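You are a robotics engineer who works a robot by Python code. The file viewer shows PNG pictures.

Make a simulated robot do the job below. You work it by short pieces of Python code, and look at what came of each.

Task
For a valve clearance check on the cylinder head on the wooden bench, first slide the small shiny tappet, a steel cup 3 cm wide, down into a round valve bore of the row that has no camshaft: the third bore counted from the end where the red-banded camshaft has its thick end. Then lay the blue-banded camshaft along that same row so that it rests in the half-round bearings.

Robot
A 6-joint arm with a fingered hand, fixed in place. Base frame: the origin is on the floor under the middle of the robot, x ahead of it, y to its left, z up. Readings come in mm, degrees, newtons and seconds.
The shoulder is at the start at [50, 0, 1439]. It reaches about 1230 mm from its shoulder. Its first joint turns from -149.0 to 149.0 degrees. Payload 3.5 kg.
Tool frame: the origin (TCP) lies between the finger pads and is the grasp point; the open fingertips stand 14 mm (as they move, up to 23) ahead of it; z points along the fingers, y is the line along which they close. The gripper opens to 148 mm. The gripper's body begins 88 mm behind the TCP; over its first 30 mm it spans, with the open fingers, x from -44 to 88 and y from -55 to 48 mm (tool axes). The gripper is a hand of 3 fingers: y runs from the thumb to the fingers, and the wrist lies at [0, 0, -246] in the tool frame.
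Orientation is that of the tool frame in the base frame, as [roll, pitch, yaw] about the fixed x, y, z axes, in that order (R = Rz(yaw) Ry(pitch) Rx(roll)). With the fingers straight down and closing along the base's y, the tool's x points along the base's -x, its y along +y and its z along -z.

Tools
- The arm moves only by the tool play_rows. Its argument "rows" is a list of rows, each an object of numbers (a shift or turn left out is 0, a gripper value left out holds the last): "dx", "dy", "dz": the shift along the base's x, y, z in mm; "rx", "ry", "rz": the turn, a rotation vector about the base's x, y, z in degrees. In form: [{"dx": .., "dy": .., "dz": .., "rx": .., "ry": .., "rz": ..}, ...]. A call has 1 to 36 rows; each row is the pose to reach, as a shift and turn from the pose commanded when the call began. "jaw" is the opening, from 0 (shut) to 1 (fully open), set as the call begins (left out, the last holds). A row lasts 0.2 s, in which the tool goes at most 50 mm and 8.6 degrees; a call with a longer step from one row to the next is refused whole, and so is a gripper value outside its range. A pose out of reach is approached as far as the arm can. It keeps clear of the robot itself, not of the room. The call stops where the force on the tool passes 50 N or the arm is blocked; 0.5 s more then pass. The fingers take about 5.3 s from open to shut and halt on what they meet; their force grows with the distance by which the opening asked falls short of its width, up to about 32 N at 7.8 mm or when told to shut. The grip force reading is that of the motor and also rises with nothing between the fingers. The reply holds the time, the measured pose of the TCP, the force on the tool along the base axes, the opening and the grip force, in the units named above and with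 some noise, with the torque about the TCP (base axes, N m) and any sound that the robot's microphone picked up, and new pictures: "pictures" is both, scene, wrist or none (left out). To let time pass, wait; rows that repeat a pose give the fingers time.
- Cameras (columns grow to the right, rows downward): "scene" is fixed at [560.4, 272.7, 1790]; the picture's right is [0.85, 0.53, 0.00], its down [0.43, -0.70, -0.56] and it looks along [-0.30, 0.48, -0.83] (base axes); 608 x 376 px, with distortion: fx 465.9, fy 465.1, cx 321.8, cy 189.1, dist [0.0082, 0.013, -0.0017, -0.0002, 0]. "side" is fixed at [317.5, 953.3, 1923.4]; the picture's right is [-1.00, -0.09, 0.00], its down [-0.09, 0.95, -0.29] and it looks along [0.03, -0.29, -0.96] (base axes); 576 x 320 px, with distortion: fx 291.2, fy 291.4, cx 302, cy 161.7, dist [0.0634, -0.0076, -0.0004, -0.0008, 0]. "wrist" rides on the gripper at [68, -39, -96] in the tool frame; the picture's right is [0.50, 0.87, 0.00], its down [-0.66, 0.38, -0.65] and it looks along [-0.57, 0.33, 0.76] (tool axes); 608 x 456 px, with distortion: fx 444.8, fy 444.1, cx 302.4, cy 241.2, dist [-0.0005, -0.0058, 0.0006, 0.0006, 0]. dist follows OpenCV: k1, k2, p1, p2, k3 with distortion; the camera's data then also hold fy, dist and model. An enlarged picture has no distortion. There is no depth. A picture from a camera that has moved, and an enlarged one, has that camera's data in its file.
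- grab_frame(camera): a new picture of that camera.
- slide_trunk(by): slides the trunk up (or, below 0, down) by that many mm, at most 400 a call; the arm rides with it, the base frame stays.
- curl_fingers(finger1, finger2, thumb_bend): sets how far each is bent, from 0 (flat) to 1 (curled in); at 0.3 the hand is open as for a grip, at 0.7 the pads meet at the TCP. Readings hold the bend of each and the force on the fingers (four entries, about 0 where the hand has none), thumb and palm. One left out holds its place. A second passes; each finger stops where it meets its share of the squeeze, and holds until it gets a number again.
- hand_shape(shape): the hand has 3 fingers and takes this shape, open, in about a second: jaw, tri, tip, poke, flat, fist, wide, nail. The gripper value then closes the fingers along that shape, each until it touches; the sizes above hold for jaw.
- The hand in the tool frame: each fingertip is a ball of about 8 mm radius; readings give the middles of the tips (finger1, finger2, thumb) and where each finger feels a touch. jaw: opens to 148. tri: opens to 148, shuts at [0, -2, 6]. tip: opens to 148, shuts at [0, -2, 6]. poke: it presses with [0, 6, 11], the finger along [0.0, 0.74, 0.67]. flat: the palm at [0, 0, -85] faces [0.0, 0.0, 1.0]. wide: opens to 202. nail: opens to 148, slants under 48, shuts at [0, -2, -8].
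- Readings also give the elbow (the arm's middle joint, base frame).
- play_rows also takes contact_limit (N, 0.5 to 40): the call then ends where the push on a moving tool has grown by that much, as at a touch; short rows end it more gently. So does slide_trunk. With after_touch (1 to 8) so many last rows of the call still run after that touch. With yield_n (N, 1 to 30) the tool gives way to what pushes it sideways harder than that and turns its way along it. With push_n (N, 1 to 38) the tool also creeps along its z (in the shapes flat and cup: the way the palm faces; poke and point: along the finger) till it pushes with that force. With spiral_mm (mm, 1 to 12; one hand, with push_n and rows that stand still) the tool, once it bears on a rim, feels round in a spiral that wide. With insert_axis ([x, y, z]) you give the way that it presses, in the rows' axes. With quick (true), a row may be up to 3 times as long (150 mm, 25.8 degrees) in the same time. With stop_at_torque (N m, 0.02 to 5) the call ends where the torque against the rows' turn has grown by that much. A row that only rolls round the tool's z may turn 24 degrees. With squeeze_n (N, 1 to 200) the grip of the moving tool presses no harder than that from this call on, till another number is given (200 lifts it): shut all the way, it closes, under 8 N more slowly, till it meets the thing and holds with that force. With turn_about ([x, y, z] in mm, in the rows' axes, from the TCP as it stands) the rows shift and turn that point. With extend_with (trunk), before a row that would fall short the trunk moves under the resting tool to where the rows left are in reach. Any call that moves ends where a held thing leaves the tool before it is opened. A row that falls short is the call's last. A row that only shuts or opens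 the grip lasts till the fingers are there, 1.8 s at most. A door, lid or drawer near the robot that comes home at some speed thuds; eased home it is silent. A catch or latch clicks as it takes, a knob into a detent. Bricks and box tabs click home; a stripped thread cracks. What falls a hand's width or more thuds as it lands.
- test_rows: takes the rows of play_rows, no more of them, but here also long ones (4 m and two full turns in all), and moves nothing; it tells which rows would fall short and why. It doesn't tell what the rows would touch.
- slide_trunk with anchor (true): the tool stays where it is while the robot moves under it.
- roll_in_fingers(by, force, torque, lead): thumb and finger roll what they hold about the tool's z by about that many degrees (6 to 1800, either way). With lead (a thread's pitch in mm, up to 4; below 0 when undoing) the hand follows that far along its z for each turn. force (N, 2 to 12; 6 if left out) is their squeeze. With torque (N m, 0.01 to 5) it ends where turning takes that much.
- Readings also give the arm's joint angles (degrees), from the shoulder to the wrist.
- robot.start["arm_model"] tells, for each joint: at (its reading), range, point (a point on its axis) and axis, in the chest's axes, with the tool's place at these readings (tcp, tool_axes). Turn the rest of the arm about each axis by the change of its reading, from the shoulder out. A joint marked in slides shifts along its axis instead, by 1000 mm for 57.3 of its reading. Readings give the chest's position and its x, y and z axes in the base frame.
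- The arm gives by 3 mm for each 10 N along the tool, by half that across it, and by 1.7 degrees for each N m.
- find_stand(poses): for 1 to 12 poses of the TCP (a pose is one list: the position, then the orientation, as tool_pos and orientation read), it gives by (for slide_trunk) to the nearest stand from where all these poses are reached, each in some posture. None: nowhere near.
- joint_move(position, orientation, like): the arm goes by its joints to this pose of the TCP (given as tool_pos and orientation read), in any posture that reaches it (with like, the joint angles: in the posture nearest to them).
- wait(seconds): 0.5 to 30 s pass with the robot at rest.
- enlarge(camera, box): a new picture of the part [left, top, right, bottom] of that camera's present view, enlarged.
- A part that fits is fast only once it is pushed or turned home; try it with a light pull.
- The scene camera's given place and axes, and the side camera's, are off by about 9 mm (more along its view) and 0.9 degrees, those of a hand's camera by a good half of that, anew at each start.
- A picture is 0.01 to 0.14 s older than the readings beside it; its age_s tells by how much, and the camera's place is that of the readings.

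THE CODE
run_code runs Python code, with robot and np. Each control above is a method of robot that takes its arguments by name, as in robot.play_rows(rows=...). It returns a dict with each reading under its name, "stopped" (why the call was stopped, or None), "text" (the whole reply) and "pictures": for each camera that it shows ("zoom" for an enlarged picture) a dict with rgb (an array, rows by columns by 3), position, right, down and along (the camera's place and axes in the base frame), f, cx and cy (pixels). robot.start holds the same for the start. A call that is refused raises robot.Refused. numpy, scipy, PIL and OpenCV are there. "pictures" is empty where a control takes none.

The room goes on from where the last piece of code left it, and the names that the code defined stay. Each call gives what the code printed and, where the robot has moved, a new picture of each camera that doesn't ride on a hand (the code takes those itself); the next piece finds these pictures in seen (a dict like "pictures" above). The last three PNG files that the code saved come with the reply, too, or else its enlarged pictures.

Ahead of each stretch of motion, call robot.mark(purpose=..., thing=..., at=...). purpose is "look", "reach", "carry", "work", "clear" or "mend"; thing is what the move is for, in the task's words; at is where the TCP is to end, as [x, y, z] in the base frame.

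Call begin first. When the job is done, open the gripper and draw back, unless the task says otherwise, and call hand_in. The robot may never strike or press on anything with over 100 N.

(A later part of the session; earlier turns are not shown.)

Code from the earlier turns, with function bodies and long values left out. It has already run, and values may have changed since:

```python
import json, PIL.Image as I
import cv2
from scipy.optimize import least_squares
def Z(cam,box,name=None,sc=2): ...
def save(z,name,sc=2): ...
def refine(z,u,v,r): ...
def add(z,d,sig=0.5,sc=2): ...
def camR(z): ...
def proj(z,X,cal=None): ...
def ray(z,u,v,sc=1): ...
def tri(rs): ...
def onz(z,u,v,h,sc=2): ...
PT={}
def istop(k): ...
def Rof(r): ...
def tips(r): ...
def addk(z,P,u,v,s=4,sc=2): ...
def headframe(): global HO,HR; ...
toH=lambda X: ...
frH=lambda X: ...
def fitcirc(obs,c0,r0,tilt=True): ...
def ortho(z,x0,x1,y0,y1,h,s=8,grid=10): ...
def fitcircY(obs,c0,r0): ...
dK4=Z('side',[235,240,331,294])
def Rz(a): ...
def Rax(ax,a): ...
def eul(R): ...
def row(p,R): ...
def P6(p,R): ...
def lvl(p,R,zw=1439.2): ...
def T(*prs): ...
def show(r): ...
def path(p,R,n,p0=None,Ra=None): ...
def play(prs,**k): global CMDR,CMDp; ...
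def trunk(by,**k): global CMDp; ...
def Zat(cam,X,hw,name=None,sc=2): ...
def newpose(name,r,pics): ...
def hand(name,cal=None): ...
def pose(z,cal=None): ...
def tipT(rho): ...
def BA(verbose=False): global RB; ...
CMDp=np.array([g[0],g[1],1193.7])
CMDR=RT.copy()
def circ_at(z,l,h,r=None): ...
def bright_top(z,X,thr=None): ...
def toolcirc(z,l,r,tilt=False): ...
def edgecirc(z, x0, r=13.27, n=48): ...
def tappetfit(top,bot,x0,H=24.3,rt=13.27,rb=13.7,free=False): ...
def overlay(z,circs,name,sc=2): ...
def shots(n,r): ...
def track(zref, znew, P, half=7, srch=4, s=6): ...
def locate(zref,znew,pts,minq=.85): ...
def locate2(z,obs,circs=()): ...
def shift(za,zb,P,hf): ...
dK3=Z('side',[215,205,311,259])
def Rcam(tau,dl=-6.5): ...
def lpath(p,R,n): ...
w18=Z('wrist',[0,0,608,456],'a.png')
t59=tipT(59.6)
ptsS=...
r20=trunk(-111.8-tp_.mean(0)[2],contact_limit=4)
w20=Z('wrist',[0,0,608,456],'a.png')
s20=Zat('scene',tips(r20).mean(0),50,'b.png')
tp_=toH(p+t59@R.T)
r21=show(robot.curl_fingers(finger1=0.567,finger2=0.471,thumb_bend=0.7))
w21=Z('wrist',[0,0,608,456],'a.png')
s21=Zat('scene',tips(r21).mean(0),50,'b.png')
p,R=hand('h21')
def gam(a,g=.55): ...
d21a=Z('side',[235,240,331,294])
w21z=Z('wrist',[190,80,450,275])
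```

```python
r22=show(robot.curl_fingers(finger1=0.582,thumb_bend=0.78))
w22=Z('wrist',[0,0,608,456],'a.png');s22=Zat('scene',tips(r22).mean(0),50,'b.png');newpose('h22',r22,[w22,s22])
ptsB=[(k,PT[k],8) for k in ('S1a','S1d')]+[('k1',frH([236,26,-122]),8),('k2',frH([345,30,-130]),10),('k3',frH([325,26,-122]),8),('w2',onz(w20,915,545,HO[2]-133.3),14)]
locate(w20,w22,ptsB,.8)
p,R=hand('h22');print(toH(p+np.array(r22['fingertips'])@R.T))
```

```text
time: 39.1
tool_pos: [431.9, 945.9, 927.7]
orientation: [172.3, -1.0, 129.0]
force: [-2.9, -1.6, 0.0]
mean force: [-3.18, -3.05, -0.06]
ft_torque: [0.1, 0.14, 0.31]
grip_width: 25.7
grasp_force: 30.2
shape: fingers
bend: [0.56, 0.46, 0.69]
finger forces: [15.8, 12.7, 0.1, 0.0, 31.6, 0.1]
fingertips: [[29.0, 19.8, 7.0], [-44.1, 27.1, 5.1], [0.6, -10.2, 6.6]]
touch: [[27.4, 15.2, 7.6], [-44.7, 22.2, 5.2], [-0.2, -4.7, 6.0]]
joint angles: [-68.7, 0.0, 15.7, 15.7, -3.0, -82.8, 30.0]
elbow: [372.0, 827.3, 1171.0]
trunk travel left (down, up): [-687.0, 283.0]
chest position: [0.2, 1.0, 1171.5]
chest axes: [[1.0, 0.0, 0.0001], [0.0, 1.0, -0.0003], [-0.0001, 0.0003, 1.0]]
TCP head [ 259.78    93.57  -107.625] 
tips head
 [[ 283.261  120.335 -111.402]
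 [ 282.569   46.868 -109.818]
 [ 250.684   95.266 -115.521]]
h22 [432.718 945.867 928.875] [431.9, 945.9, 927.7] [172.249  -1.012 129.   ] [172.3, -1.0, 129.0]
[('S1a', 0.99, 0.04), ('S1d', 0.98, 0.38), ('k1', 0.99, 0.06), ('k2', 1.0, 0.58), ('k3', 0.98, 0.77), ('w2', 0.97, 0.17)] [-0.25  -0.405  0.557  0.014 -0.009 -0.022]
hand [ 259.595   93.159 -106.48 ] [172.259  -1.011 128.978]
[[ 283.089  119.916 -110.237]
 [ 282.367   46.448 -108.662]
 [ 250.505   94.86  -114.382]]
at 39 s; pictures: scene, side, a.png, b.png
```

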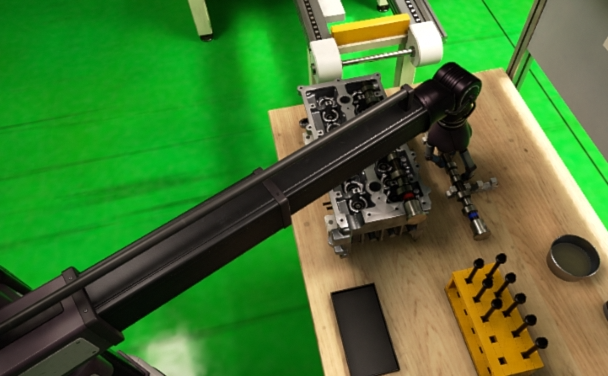

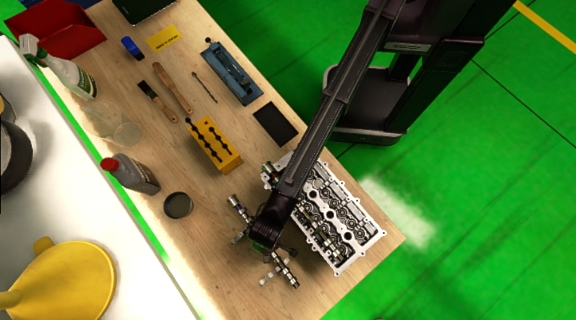

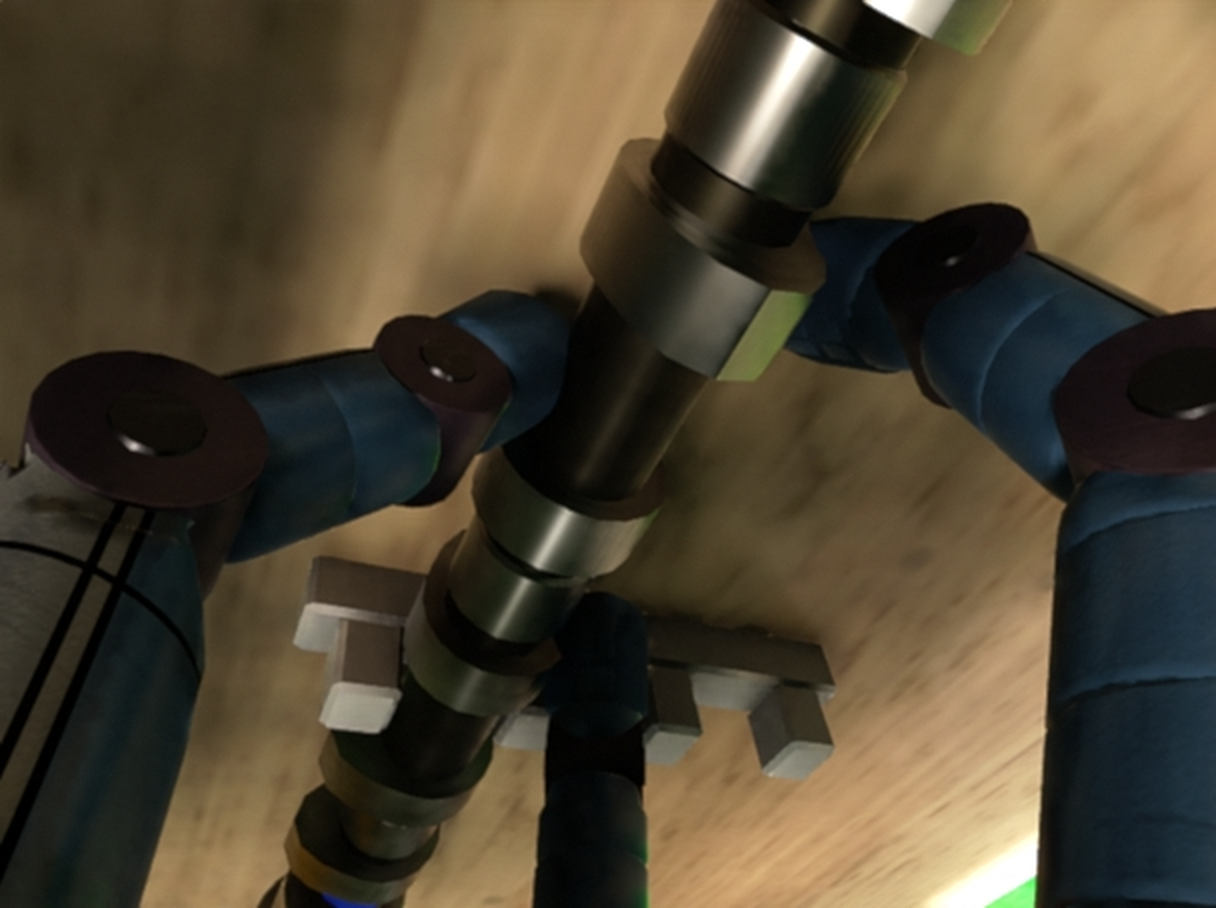

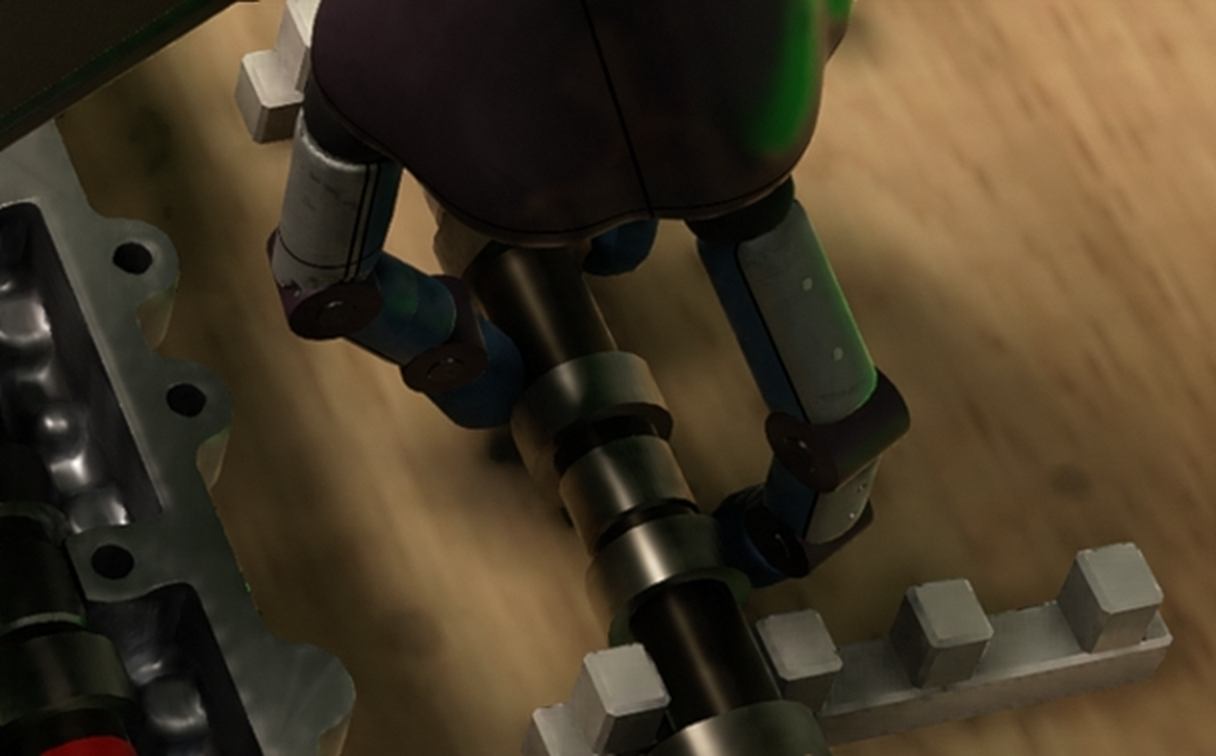

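```python
robot.mark(purpose='carry',thing='blue-banded camshaft',at=[float(v) for v in frH([-5,110,3])])
r23=trunk(22)
w23=Z('wrist',[0,0,608,456],'a.png');s23=Z('scene',[400,150,550,243],'b.png');newpose('h23',r23,[w23,s23])
print(np.array(r23['force'])@HR,np.array(r23['ft_torque'])@HR)
```

```text
time: 40.2
tool_pos: [433.7, 947.9, 951.4]
orientation: [172.3, -0.9, 128.6]
force: [0.4, -0.1, -8.0]
ft_torque: [-0.06, -0.04, 0.06]
grip_width: 26.3
grasp_force: 26.5
shape: fingers
bend: [0.56, 0.51, 0.69]
finger forces: [17.5, 9.4, 0.0, 0.0, 26.1, 0.0]
fingertips: [[27.1, 20.9, 7.1], [-38.8, 19.9, 3.6], [0.6, -10.2, 6.6]]
touch: [[26.4, 16.2, 6.1], [-43.6, 16.6, 7.9], [-0.3, -5.1, 6.3]]
joint angles: [-68.7, 0.0, 15.8, 15.8, -3.1, -82.9, 30.3]
elbow: [376.1, 824.8, 1197.9]
trunk travel left (down, up): [-709.0, 261.0]
chest position: [-0.6, 0.9, 1196.8]
chest axes: [[1.0, -0.0004, -0.0004], [0.0004, 1.0, -0.001], [0.0004, 0.001, 1.0]]
TCP head [262.467  93.711 -83.925] 
tips head
 [[287.019 118.295 -87.735]
 [278.228  52.923 -85.436]
 [253.381  95.458 -91.822]]
h23 [433.512 946.139 953.234] [433.7, 947.9, 951.4] [172.372  -1.039 128.62 ] [172.3, -0.9, 128.6]
[ 0.212 -0.354 -8.   ] [-0.071  0.014  0.06 ]
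at 40 s; pictures: scene, side, a.png, b.png
```

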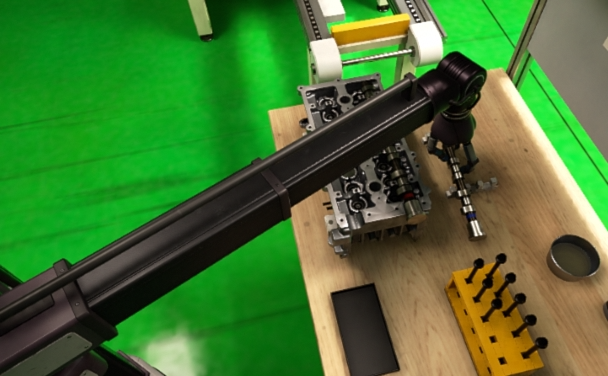

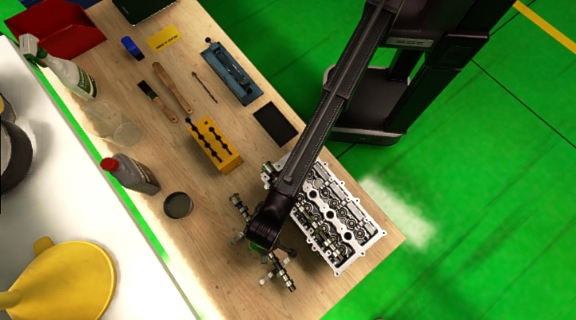

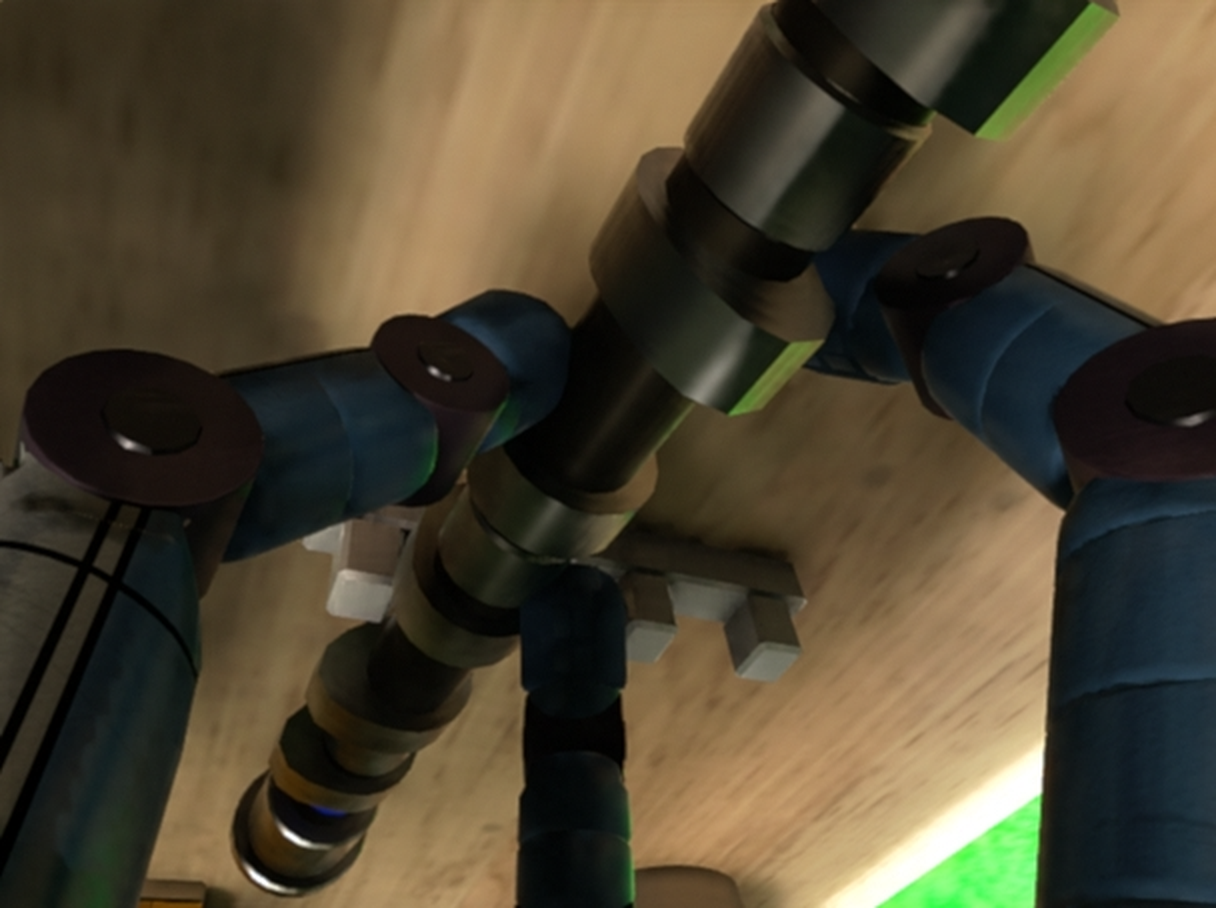

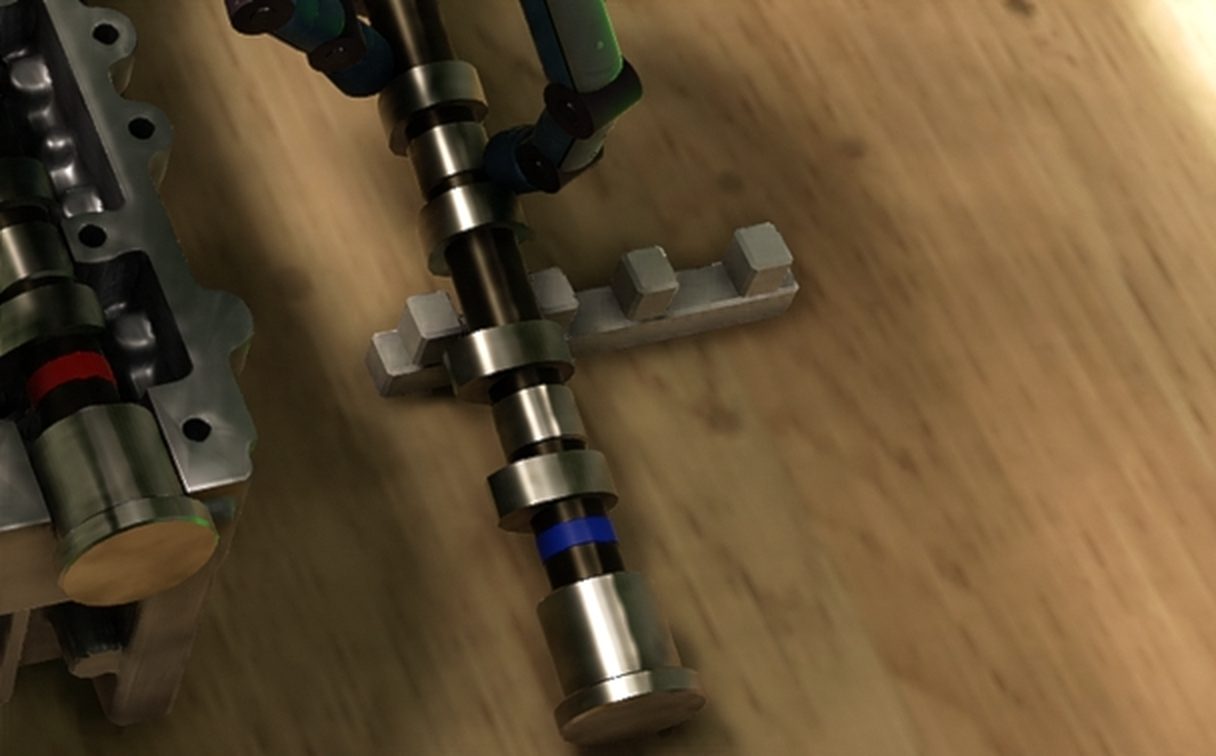

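```python
d23a=Z('side',[235,240,331,294],'a.png'); d23b=Z('side',[200,185,296,239],'b.png'); s23b=Z('scene',[385,90,510,168],'c.png')
print(robot.grab_frame(camera='wrist')['text'])
```

```text
taken
at 40 s; pictures: a.png, b.png, c.png
```

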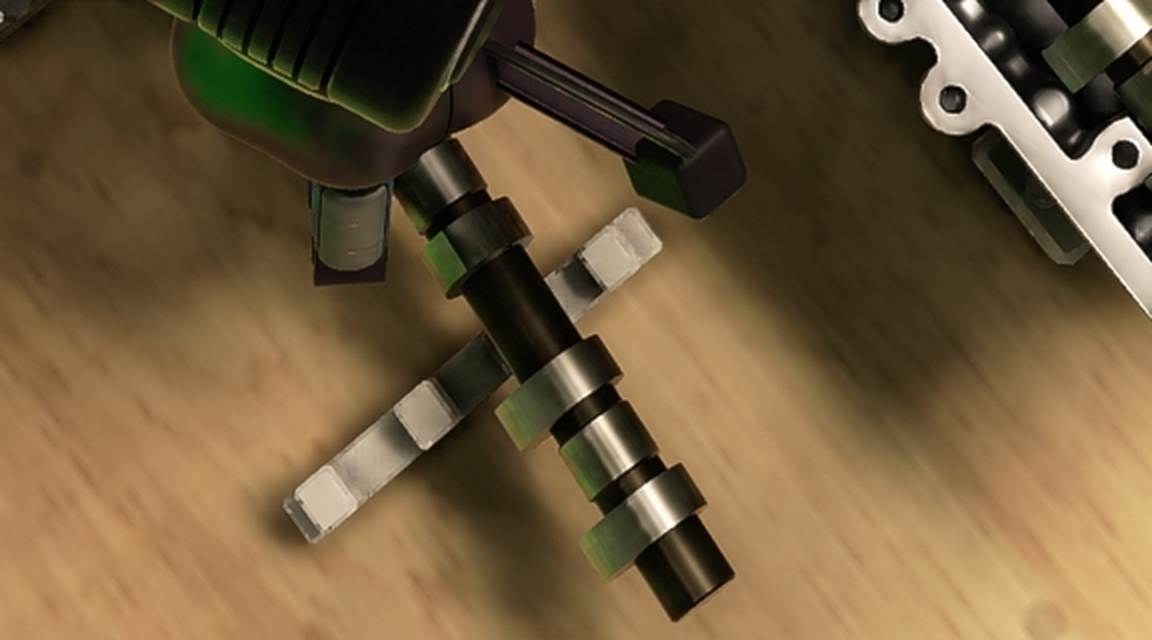

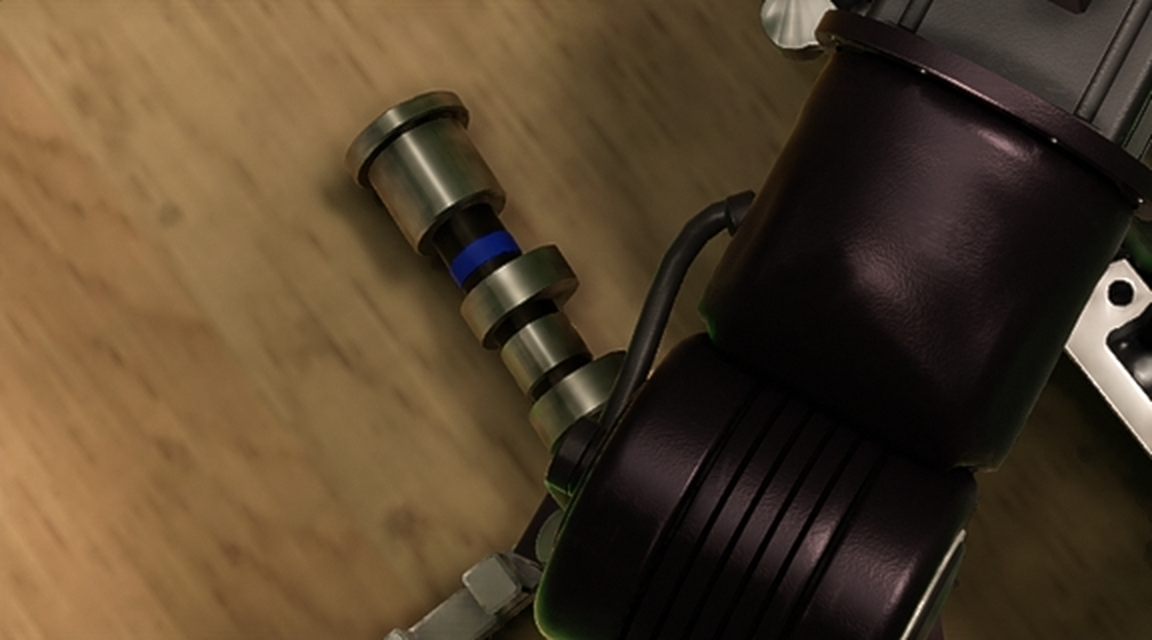

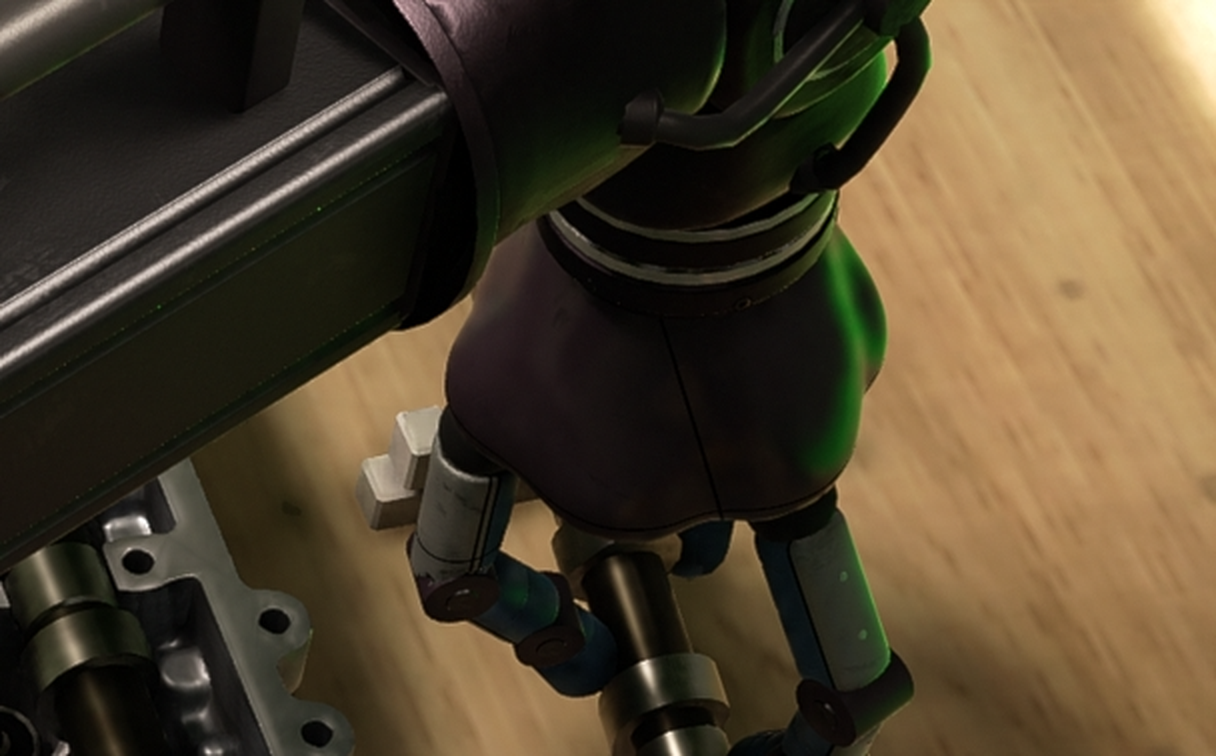

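```python
def shaftfit(obs,x0,y0=90):
    rs=[]
    for z,r,l in obs:
        for u,v in l:
            p,d=ray(z,u,v,2); rs.append((toH(p),d@HR,r))
    def f(x):
        c=np.array([x[0],y0,x[1]]);a=np.array([x[2],1,x[3]]);o=[]
        for p,d,r in rs:
            n=np.cross(a,d);o.append(abs((p-c)@n)/np.linalg.norm(n)-r)
        return o
    s=least_squares(f,x0,loss='soft_l1',f_scale=.3);return s.x,s.fun.round(1)
ob=[(d23a,9.75,[(470,305),(512,372),(645,578),(672,617),(530,255),(577,330),(706,525),(733,570)]),(d23b,15,[(372,185),(415,246),(468,130),(503,190)]),(d23b,10.7,[(503,355),(528,392),(565,316),(588,352)]),
(s23,15,[(539,610),(558,695),(645,582),(680,662)]),(s23,9.75,[(447,255),(468,325),(516,240),(540,312),(367,5),(388,70),(437,5),(454,55)])]
x,e=shaftfit(ob,[268,-88,.05,.13]);print(x,e,np.degrees(x[2:]))
for y in (-103,20,90,179,262): print(y,x[0]+x[2]*(y-90),x[1]+x[3]*(y-90))
I.fromarray(gam(np.hstack([ortho(d23a,230,310,140,280,x[1]+x[3]*150,7),ortho(d23b,225,305,-120,20,-112,7)]),.8)).save('a.png')
```

```text
[266.299 -86.756   0.056   0.154] [-0.1  0.1 -0.2 -0.6 -0.  -0.4  0.1 -0.4  0.4 -0.6  0.7 -0.3 -0.6 -0.9 -0.7 -0.8 -1.1  0.8 -1.6  0.4 -0.9 -0.6 -0.3 -0.2 -0.8 -0.9 -0.8 -0.6] [3.188 8.811]
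-103 255.5595830943494 -116.43466033845246
20 262.4041379883783 -97.5200412261043
90 266.29941313132156 -86.75562384509315
179 271.25197724163513 -73.06943603209326
262 275.8706606254107 -60.30591256603719
at 40 s; pictures: a.png
```

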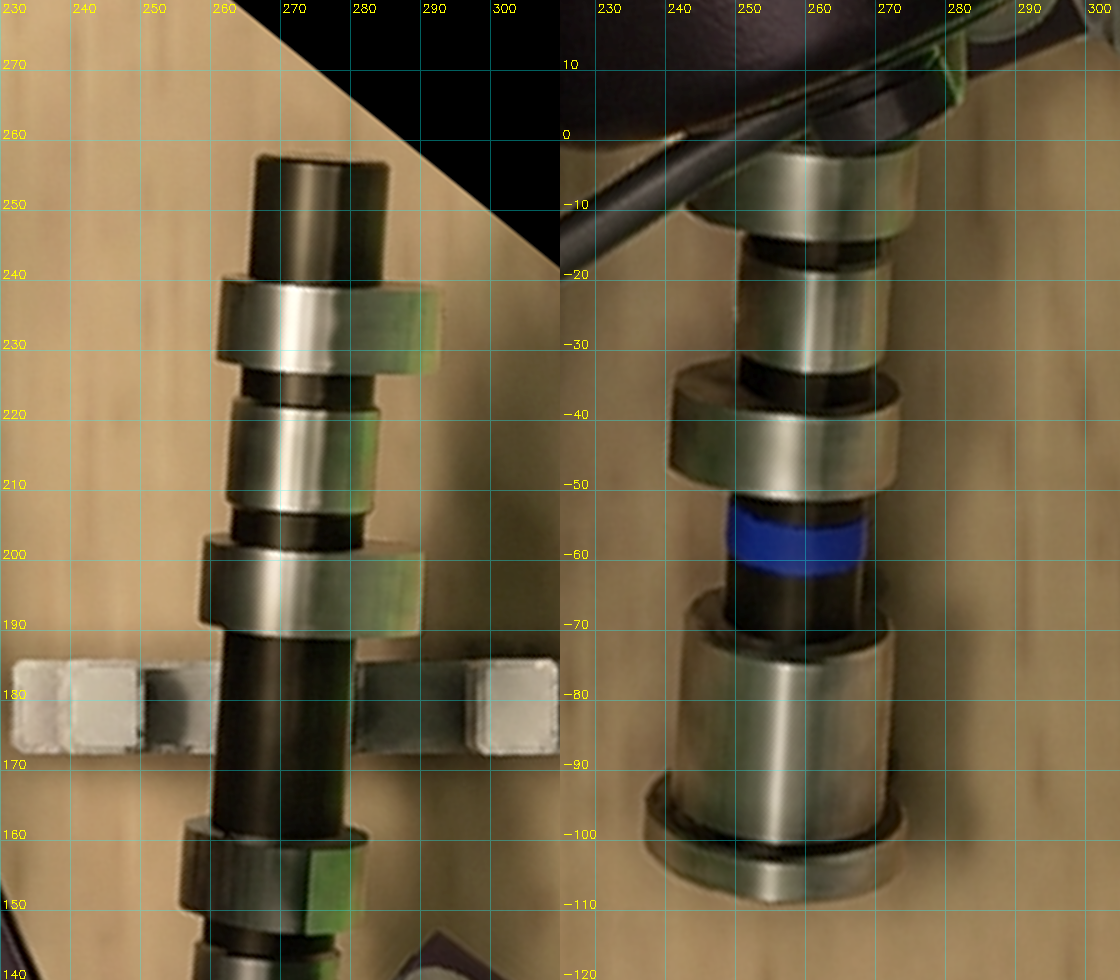

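```python
def about(pivot,Rd,shift):
    return pivot+Rd@(CMDp-pivot)+shift, Rd@CMDR
p,R=about(frH([266.3,90,-86.8]),Rz(3.5),HR@[-2.4,4.5,0])
prs=lpath(p,R,4);t=robot.test_rows(rows=[row(*q) for q in prs])['text'];print(t)
robot.mark(purpose='mend',thing='blue-banded camshaft',at=[float(p[0]),float(p[1]),float(p[2]-22)])
def edges(z,x,segs,y0=90,dy=0,w=3.0):
    # silhouette points of shaft segments near the predicted pose
    g=cv2.GaussianBlur(np.sqrt(z['rgb'].astype(np.float32)),(0,0),.7);cam=toH(pose(z)[0]);a=np.array([x[2],1,x[3]]);out=[]
    for ya,yb,r in segs:
        l=[]
        for y in np.linspace(ya,yb,3)+dy:
            c=np.array([x[0],y0,x[1]])+a*(y-y0);n=np.cross(a,c-cam);n/=np.linalg.norm(n)
            for sg in (1,-1):
                t=np.linspace(r-w,r+w,61);uv=proj(z,frH(c+sg*t[:,None]*n)).astype(np.float32)
                if (uv<2).any() or (uv>np.array(z['rgb'].shape[1::-1])-3).any(): continue
                v=cv2.remap(g,uv[None,:,0],uv[None,:,1],cv2.INTER_CUBIC)[0];d=np.linalg.norm(v[4:]-v[:-4],axis=1);i=d.argmax()+2
                l.append(tuple(uv[i]*2+.5))
        out.append((z,r,l))
    return out
def autoshaft(x,views,dy=0):
    for w in (6,3,2,1.5):
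        ob=sum([edges(z,x,s,dy=dy,w=w) for z,s in views],[]);x,e=shaftfit(ob,x)
    print('axis',x,'deg',np.degrees(x[2:]),'n',len(e),'good',(abs(e)<.5).sum());return x
def drawshaft(z,x,dy=0):
    im=gam(cv2.resize(z['rgb'],None,fx=2,fy=2,interpolation=cv2.INTER_CUBIC),.75).copy();cam=toH(pose(z)[0]);a=np.array([x[2],1,x[3]])
    for ya,yb,r in [(-97,-68.5,15),(-68.5,262.3,9.75)]:
        for y in np.append(np.arange(ya,yb,3),yb)+dy:
            c=np.array([x[0],90,x[1]])+a*(y-90);n=np.cross(a,c-cam);n/=np.linalg.norm(n)
            for sg in (1,-1): cv2.circle(im,tuple(int(round(t)) for t in proj(z,frH(c+sg*r*n))*2+.5),1,(255,0,0),-1)
    return im
SEGthick=[(-93,-72,15),(-25,-14,10.7)];SEGthin=[(168,190,9.75),(214,225,10.7),(248,260,9.75)];SEGmid=[(10,30,9.75),(92,108,9.75)]
if t.startswith('every'):
    r24=play(prs)
    def look(x0,dy):
        global da,db,sa
        da=Z('side',[235,240,331,294]); db=Z('side',[200,185,296,239]); sa=Z('scene',[400,150,550,243])
        x=autoshaft(np.array(x0),[(da,SEGthin),(db,SEGthick),(sa,SEGthick+SEGmid)],dy)
        for y in (-103,20,90,179): print(y,x[0]+x[2]*(y-90),x[1]+x[3]*(y-90))
        for z,n in ((da,'a'),(db,'b'),(sa,'c')): I.fromarray(drawshaft(z,x,dy)).save(n+'.png')
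        return x
    xs=look([264,-86.8,0.01,.154],2)
```

```text
every row is in reach
fingertips at the last pose, as now bent (base frame): [[427.0, 982.0, 947.0], [470.0, 932.0, 949.0], [422.0, 942.0, 943.0]]
time: 41.5
tool_pos: [428.5, 948.5, 951.6]
orientation: [172.3, -0.6, 131.9]
force: [0.2, 0.3, -8.0]
ft_torque: [-0.11, -0.01, -0.08]
grip_width: 26.1
grasp_force: 27.3
shape: fingers
bend: [0.56, 0.51, 0.69]
finger forces: [18.6, 8.4, 0.0, 0.0, 26.8, 0.1]
fingertips: [[27.1, 20.9, 7.1], [-40.0, 18.7, 3.7], [0.6, -10.2, 6.6]]
touch: [[27.3, 17.1, 5.3], [-43.5, 14.4, 7.9], [-0.2, -4.9, 6.2]]
joint angles: [-68.9, 0.0, 15.7, 15.7, -3.1, -82.7, 27.2]
elbow: [370.2, 830.1, 1197.0]
joints allow a turn about the tool's z of: [140.0, -200.0]
trunk travel left (down, up): [-709.0, 261.0]
chest position: [-0.7, 0.9, 1197.0]
chest axes: [[1.0, 0.0001, -0.0003], [-0.0001, 1.0, -0.001], [0.0003, 0.001, 1.0]]
TCP head [259.214  97.812 -83.725] 
tips head
 [[282.308 123.748 -87.677]
 [276.057  56.859 -85.305]
 [250.04   98.991 -91.626]]
axis [264.226 -91.808   0.016   0.125] deg [0.936 7.149] n 53 good 37
-103 261.0737853914049 -115.88936769452229
20 263.0829361375105 -100.54188710176189
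90 264.22635526131046 -91.80754855303645
179 265.68013100442755 -80.70246096965697
at 41 s; pictures: scene, side, a.png, b.png, c.png
```

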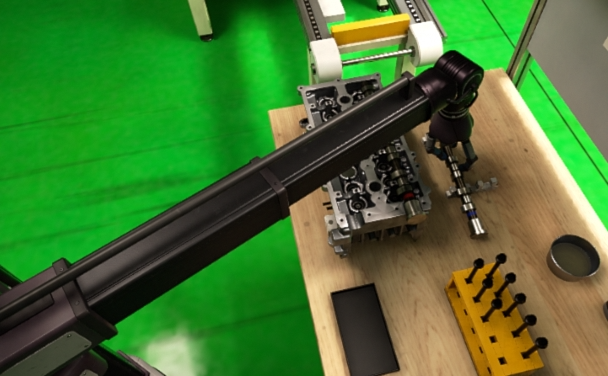

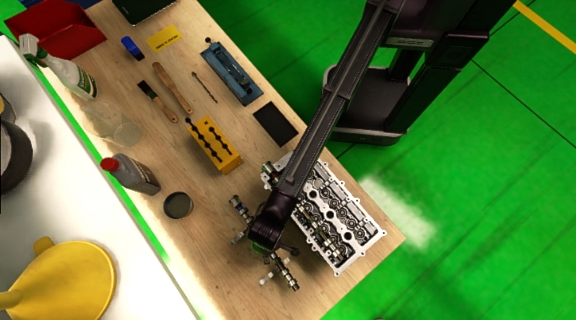

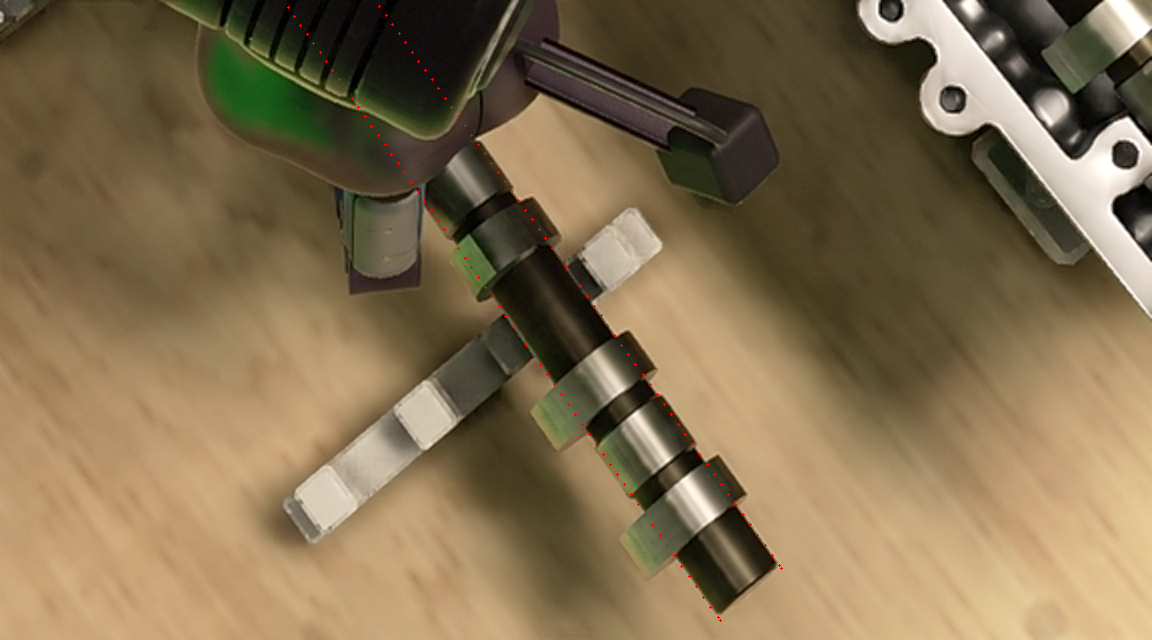

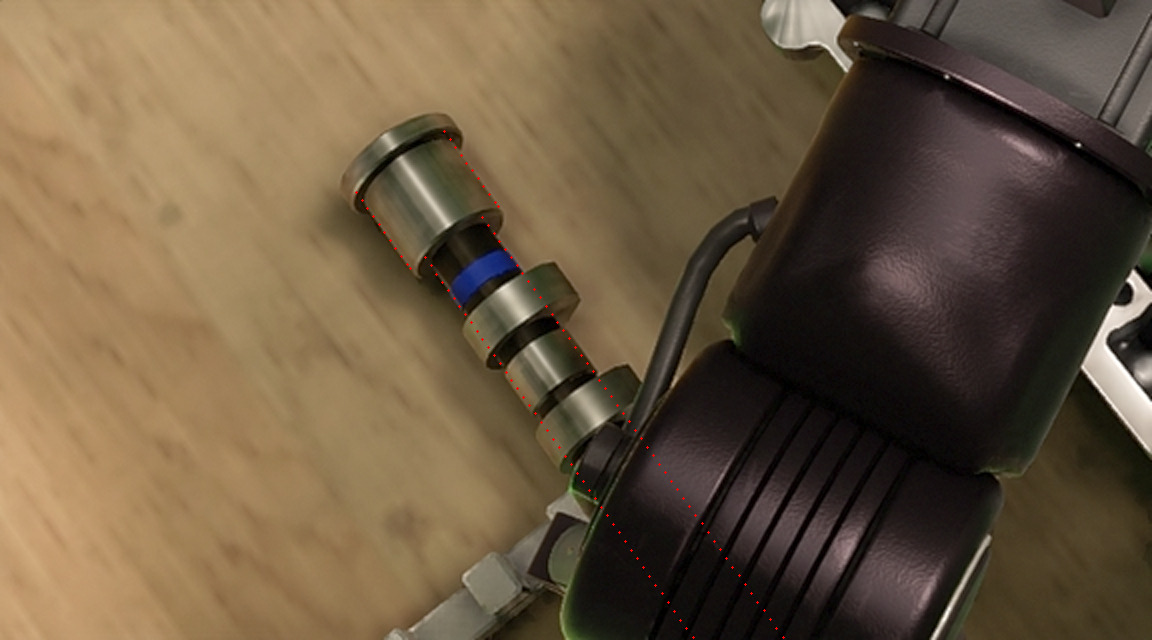

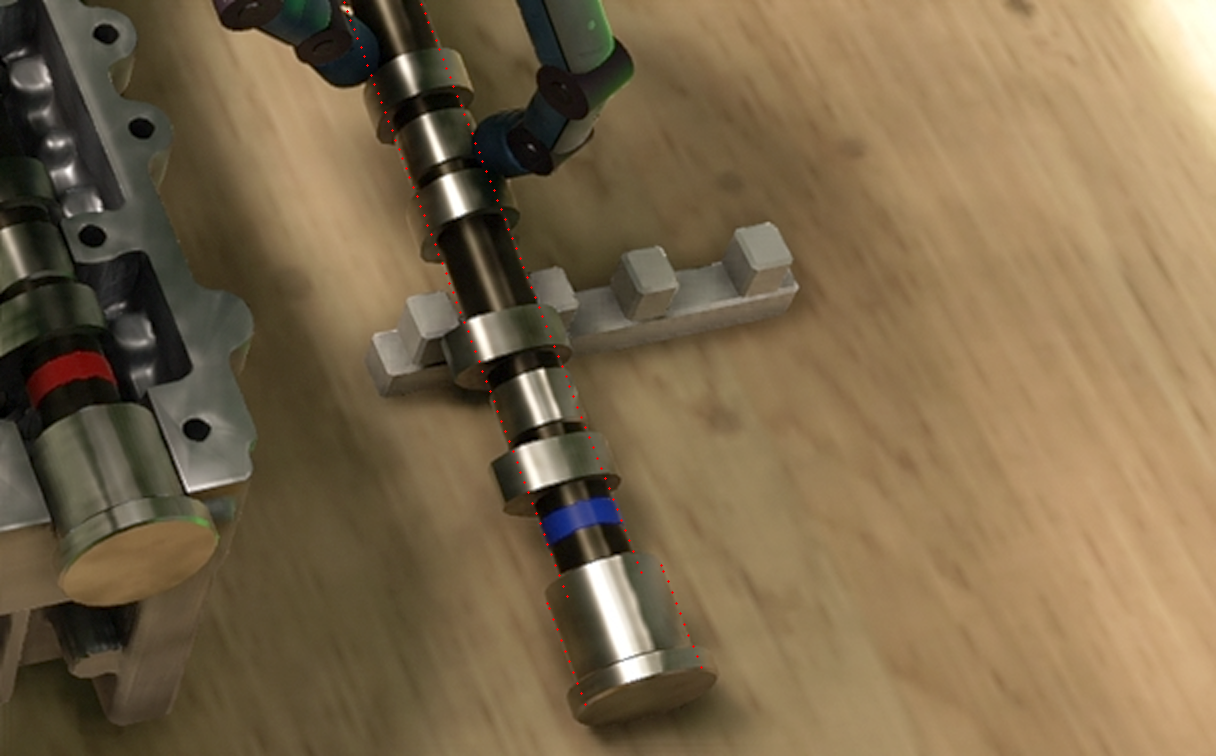

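```python
r25=trunk(-22.8,contact_limit=11)
print(np.array(r25['force'])@HR,np.array(r25['ft_torque'])@HR)
w25=Z('wrist',[0,0,608,456]);newpose('h25',r25,[w25])
xs=look([264,-109.5,0.005,.0],2)
I.fromarray(drawshaft(w25,xs,2)).save('b.png')
```

```text
time: 43.5
tool_pos: [427.1, 945.3, 929.5]
orientation: [172.3, -0.8, 131.5]
force: [-5.0, -5.2, -6.0]
ft_torque: [-0.16, 0.02, -0.18]
grip_width: 27.1
grasp_force: 22.8
shape: fingers
bend: [0.54, 0.42, 0.7]
finger forces: [15.3, 4.1, 0.1, 0.0, 26.1, 0.0]
fingertips: [[29.3, 24.9, 6.5], [-50.5, 31.1, 7.0], [0.1, -5.1, 3.7]]
touch: [[27.9, 20.7, 5.9], [-51.5, 25.6, 7.0], [0.1, 0.1, 4.5]]
joint angles: [-68.9, 0.0, 15.7, 15.7, -2.8, -82.8, 27.6]
elbow: [368.9, 829.3, 1173.5]
trunk travel left (down, up): [-686.0, 284.0]
chest position: [-0.2, -0.2, 1173.4]
chest axes: [[1.0, 0.0001, 0.0002], [-0.0001, 1.0, -0.0003], [-0.0002, 0.0003, 1.0]]
TCP head [ 255.961   96.539 -105.825] 
tips head
 [[ 283.246  124.269 -108.521]
 [ 284.588   44.242 -109.3  ]
 [ 251.421   96.977 -110.173]]
[-7.212 -0.143 -6.   ] [-0.099  0.127 -0.18 ]
h25 [427.744 944.918 931.393] [427.1, 945.3, 929.5] [172.288  -0.794 131.467] [172.3, -0.8, 131.5]
axis [ 264.918 -105.549    0.       0.042] deg [0.021 2.403] n 54 good 36
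-103 264.846640517635 -113.64257354356548
20 264.8923639727648 -108.48430950367388
90 264.91838545129394 -105.54871208259736
179 264.9514699025667 -101.81630964722865
at 43 s; pictures: scene, side, a.png, c.png, b.png
```

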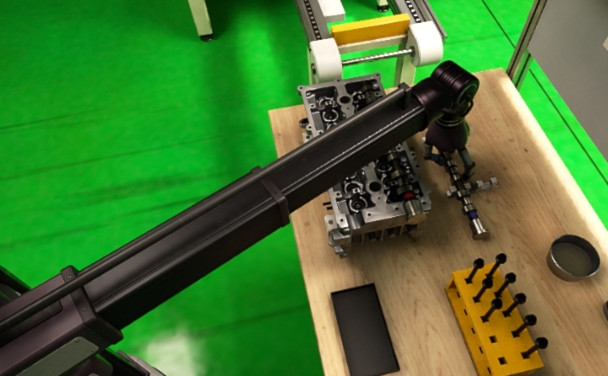

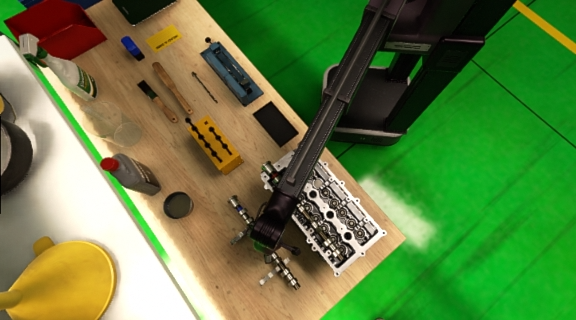

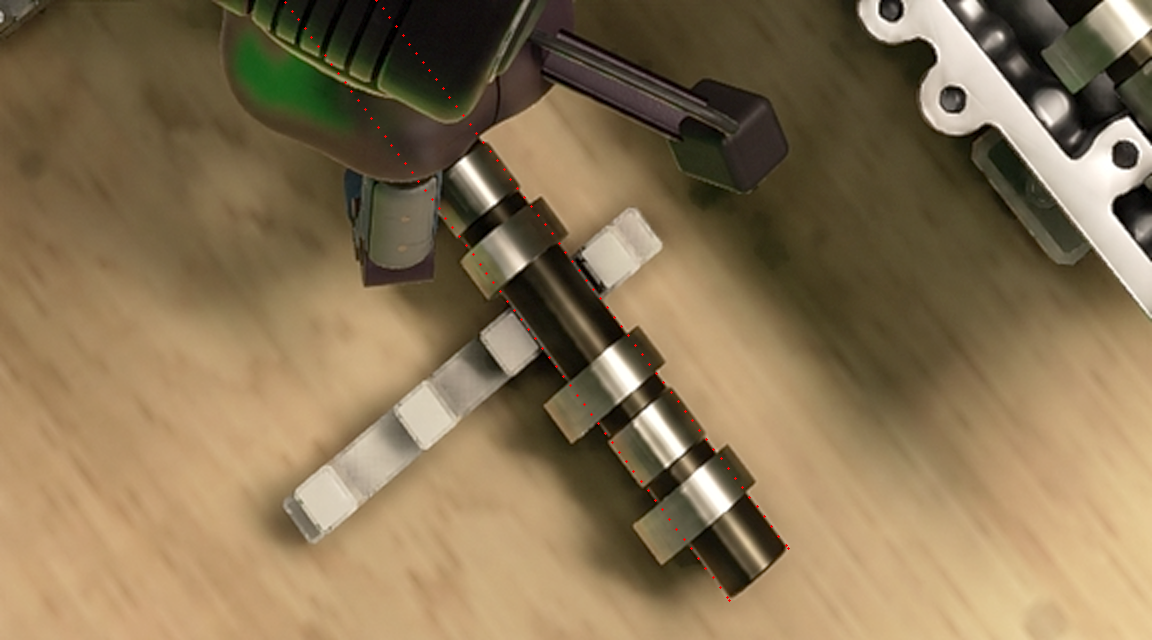

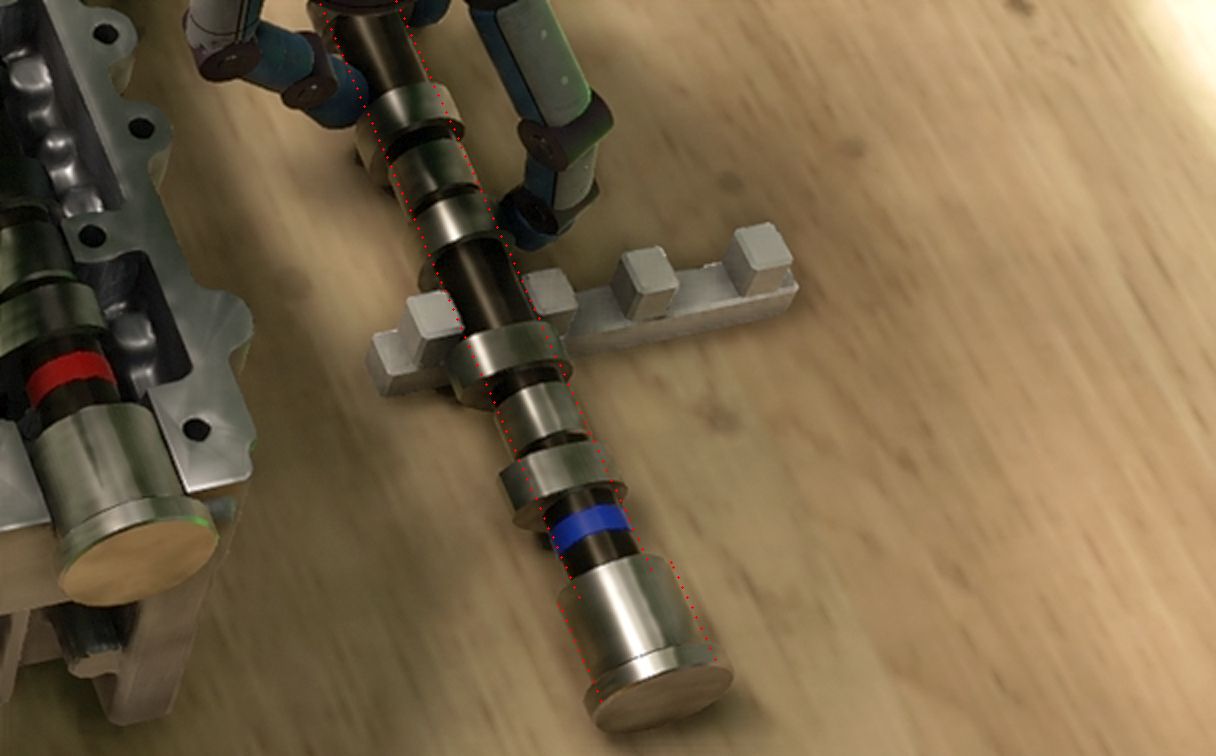

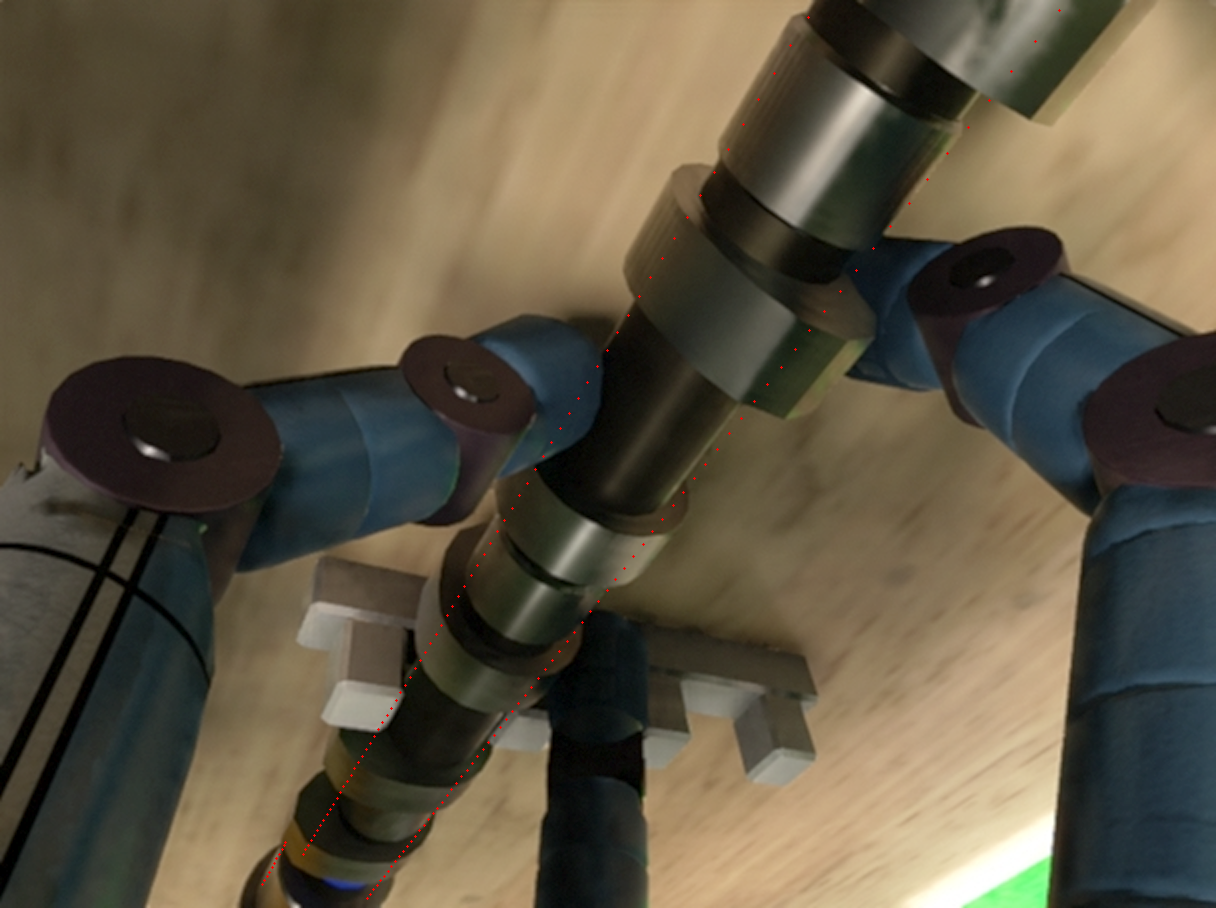

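```python
locate(w20,w25,ptsB,.8)
p,R=hand('h25');print(toH(p+np.array(r25['fingertips'])@R.T),toH(CMDp),eul(CMDR))
I.fromarray(gam(np.hstack([ortho(dK4,235,295,140,280,-109.85,7),ortho(da,235,295,140,280,-103,7),ortho(db,235,295,-115,25,-112,7)]),.8)).save('a.png')
sP=Z('scene',[438,170,478,198],'b.png')
I.fromarray(gam(np.hstack([ortho(dK3,235,295,-10,60,-105.7,10),ortho(sP,235,295,-10,60,-105.7,10)]),.7)).save('c.png')
```

```text
[('S1a', 0.99, 0.07), ('S1d', 0.96, 0.46), ('k1', 0.97, 0.07), ('k2', 1.0, 0.36), ('k3', 0.99, 1.08), ('w2', 0.97, 0.33)] [-1.086 -0.088  0.663  0.009  0.006  0.001]
hand [ 255.223   96.882 -104.216] [172.292  -0.808 131.485]
[[ 282.516  124.606 -106.904]
 [ 283.836   44.578 -107.693]
 [ 250.684   97.322 -108.564]] [ 260.167   96.855 -107.011] [172.051  -0.903 132.053]
at 43 s; pictures: a.png, b.png, c.png
```

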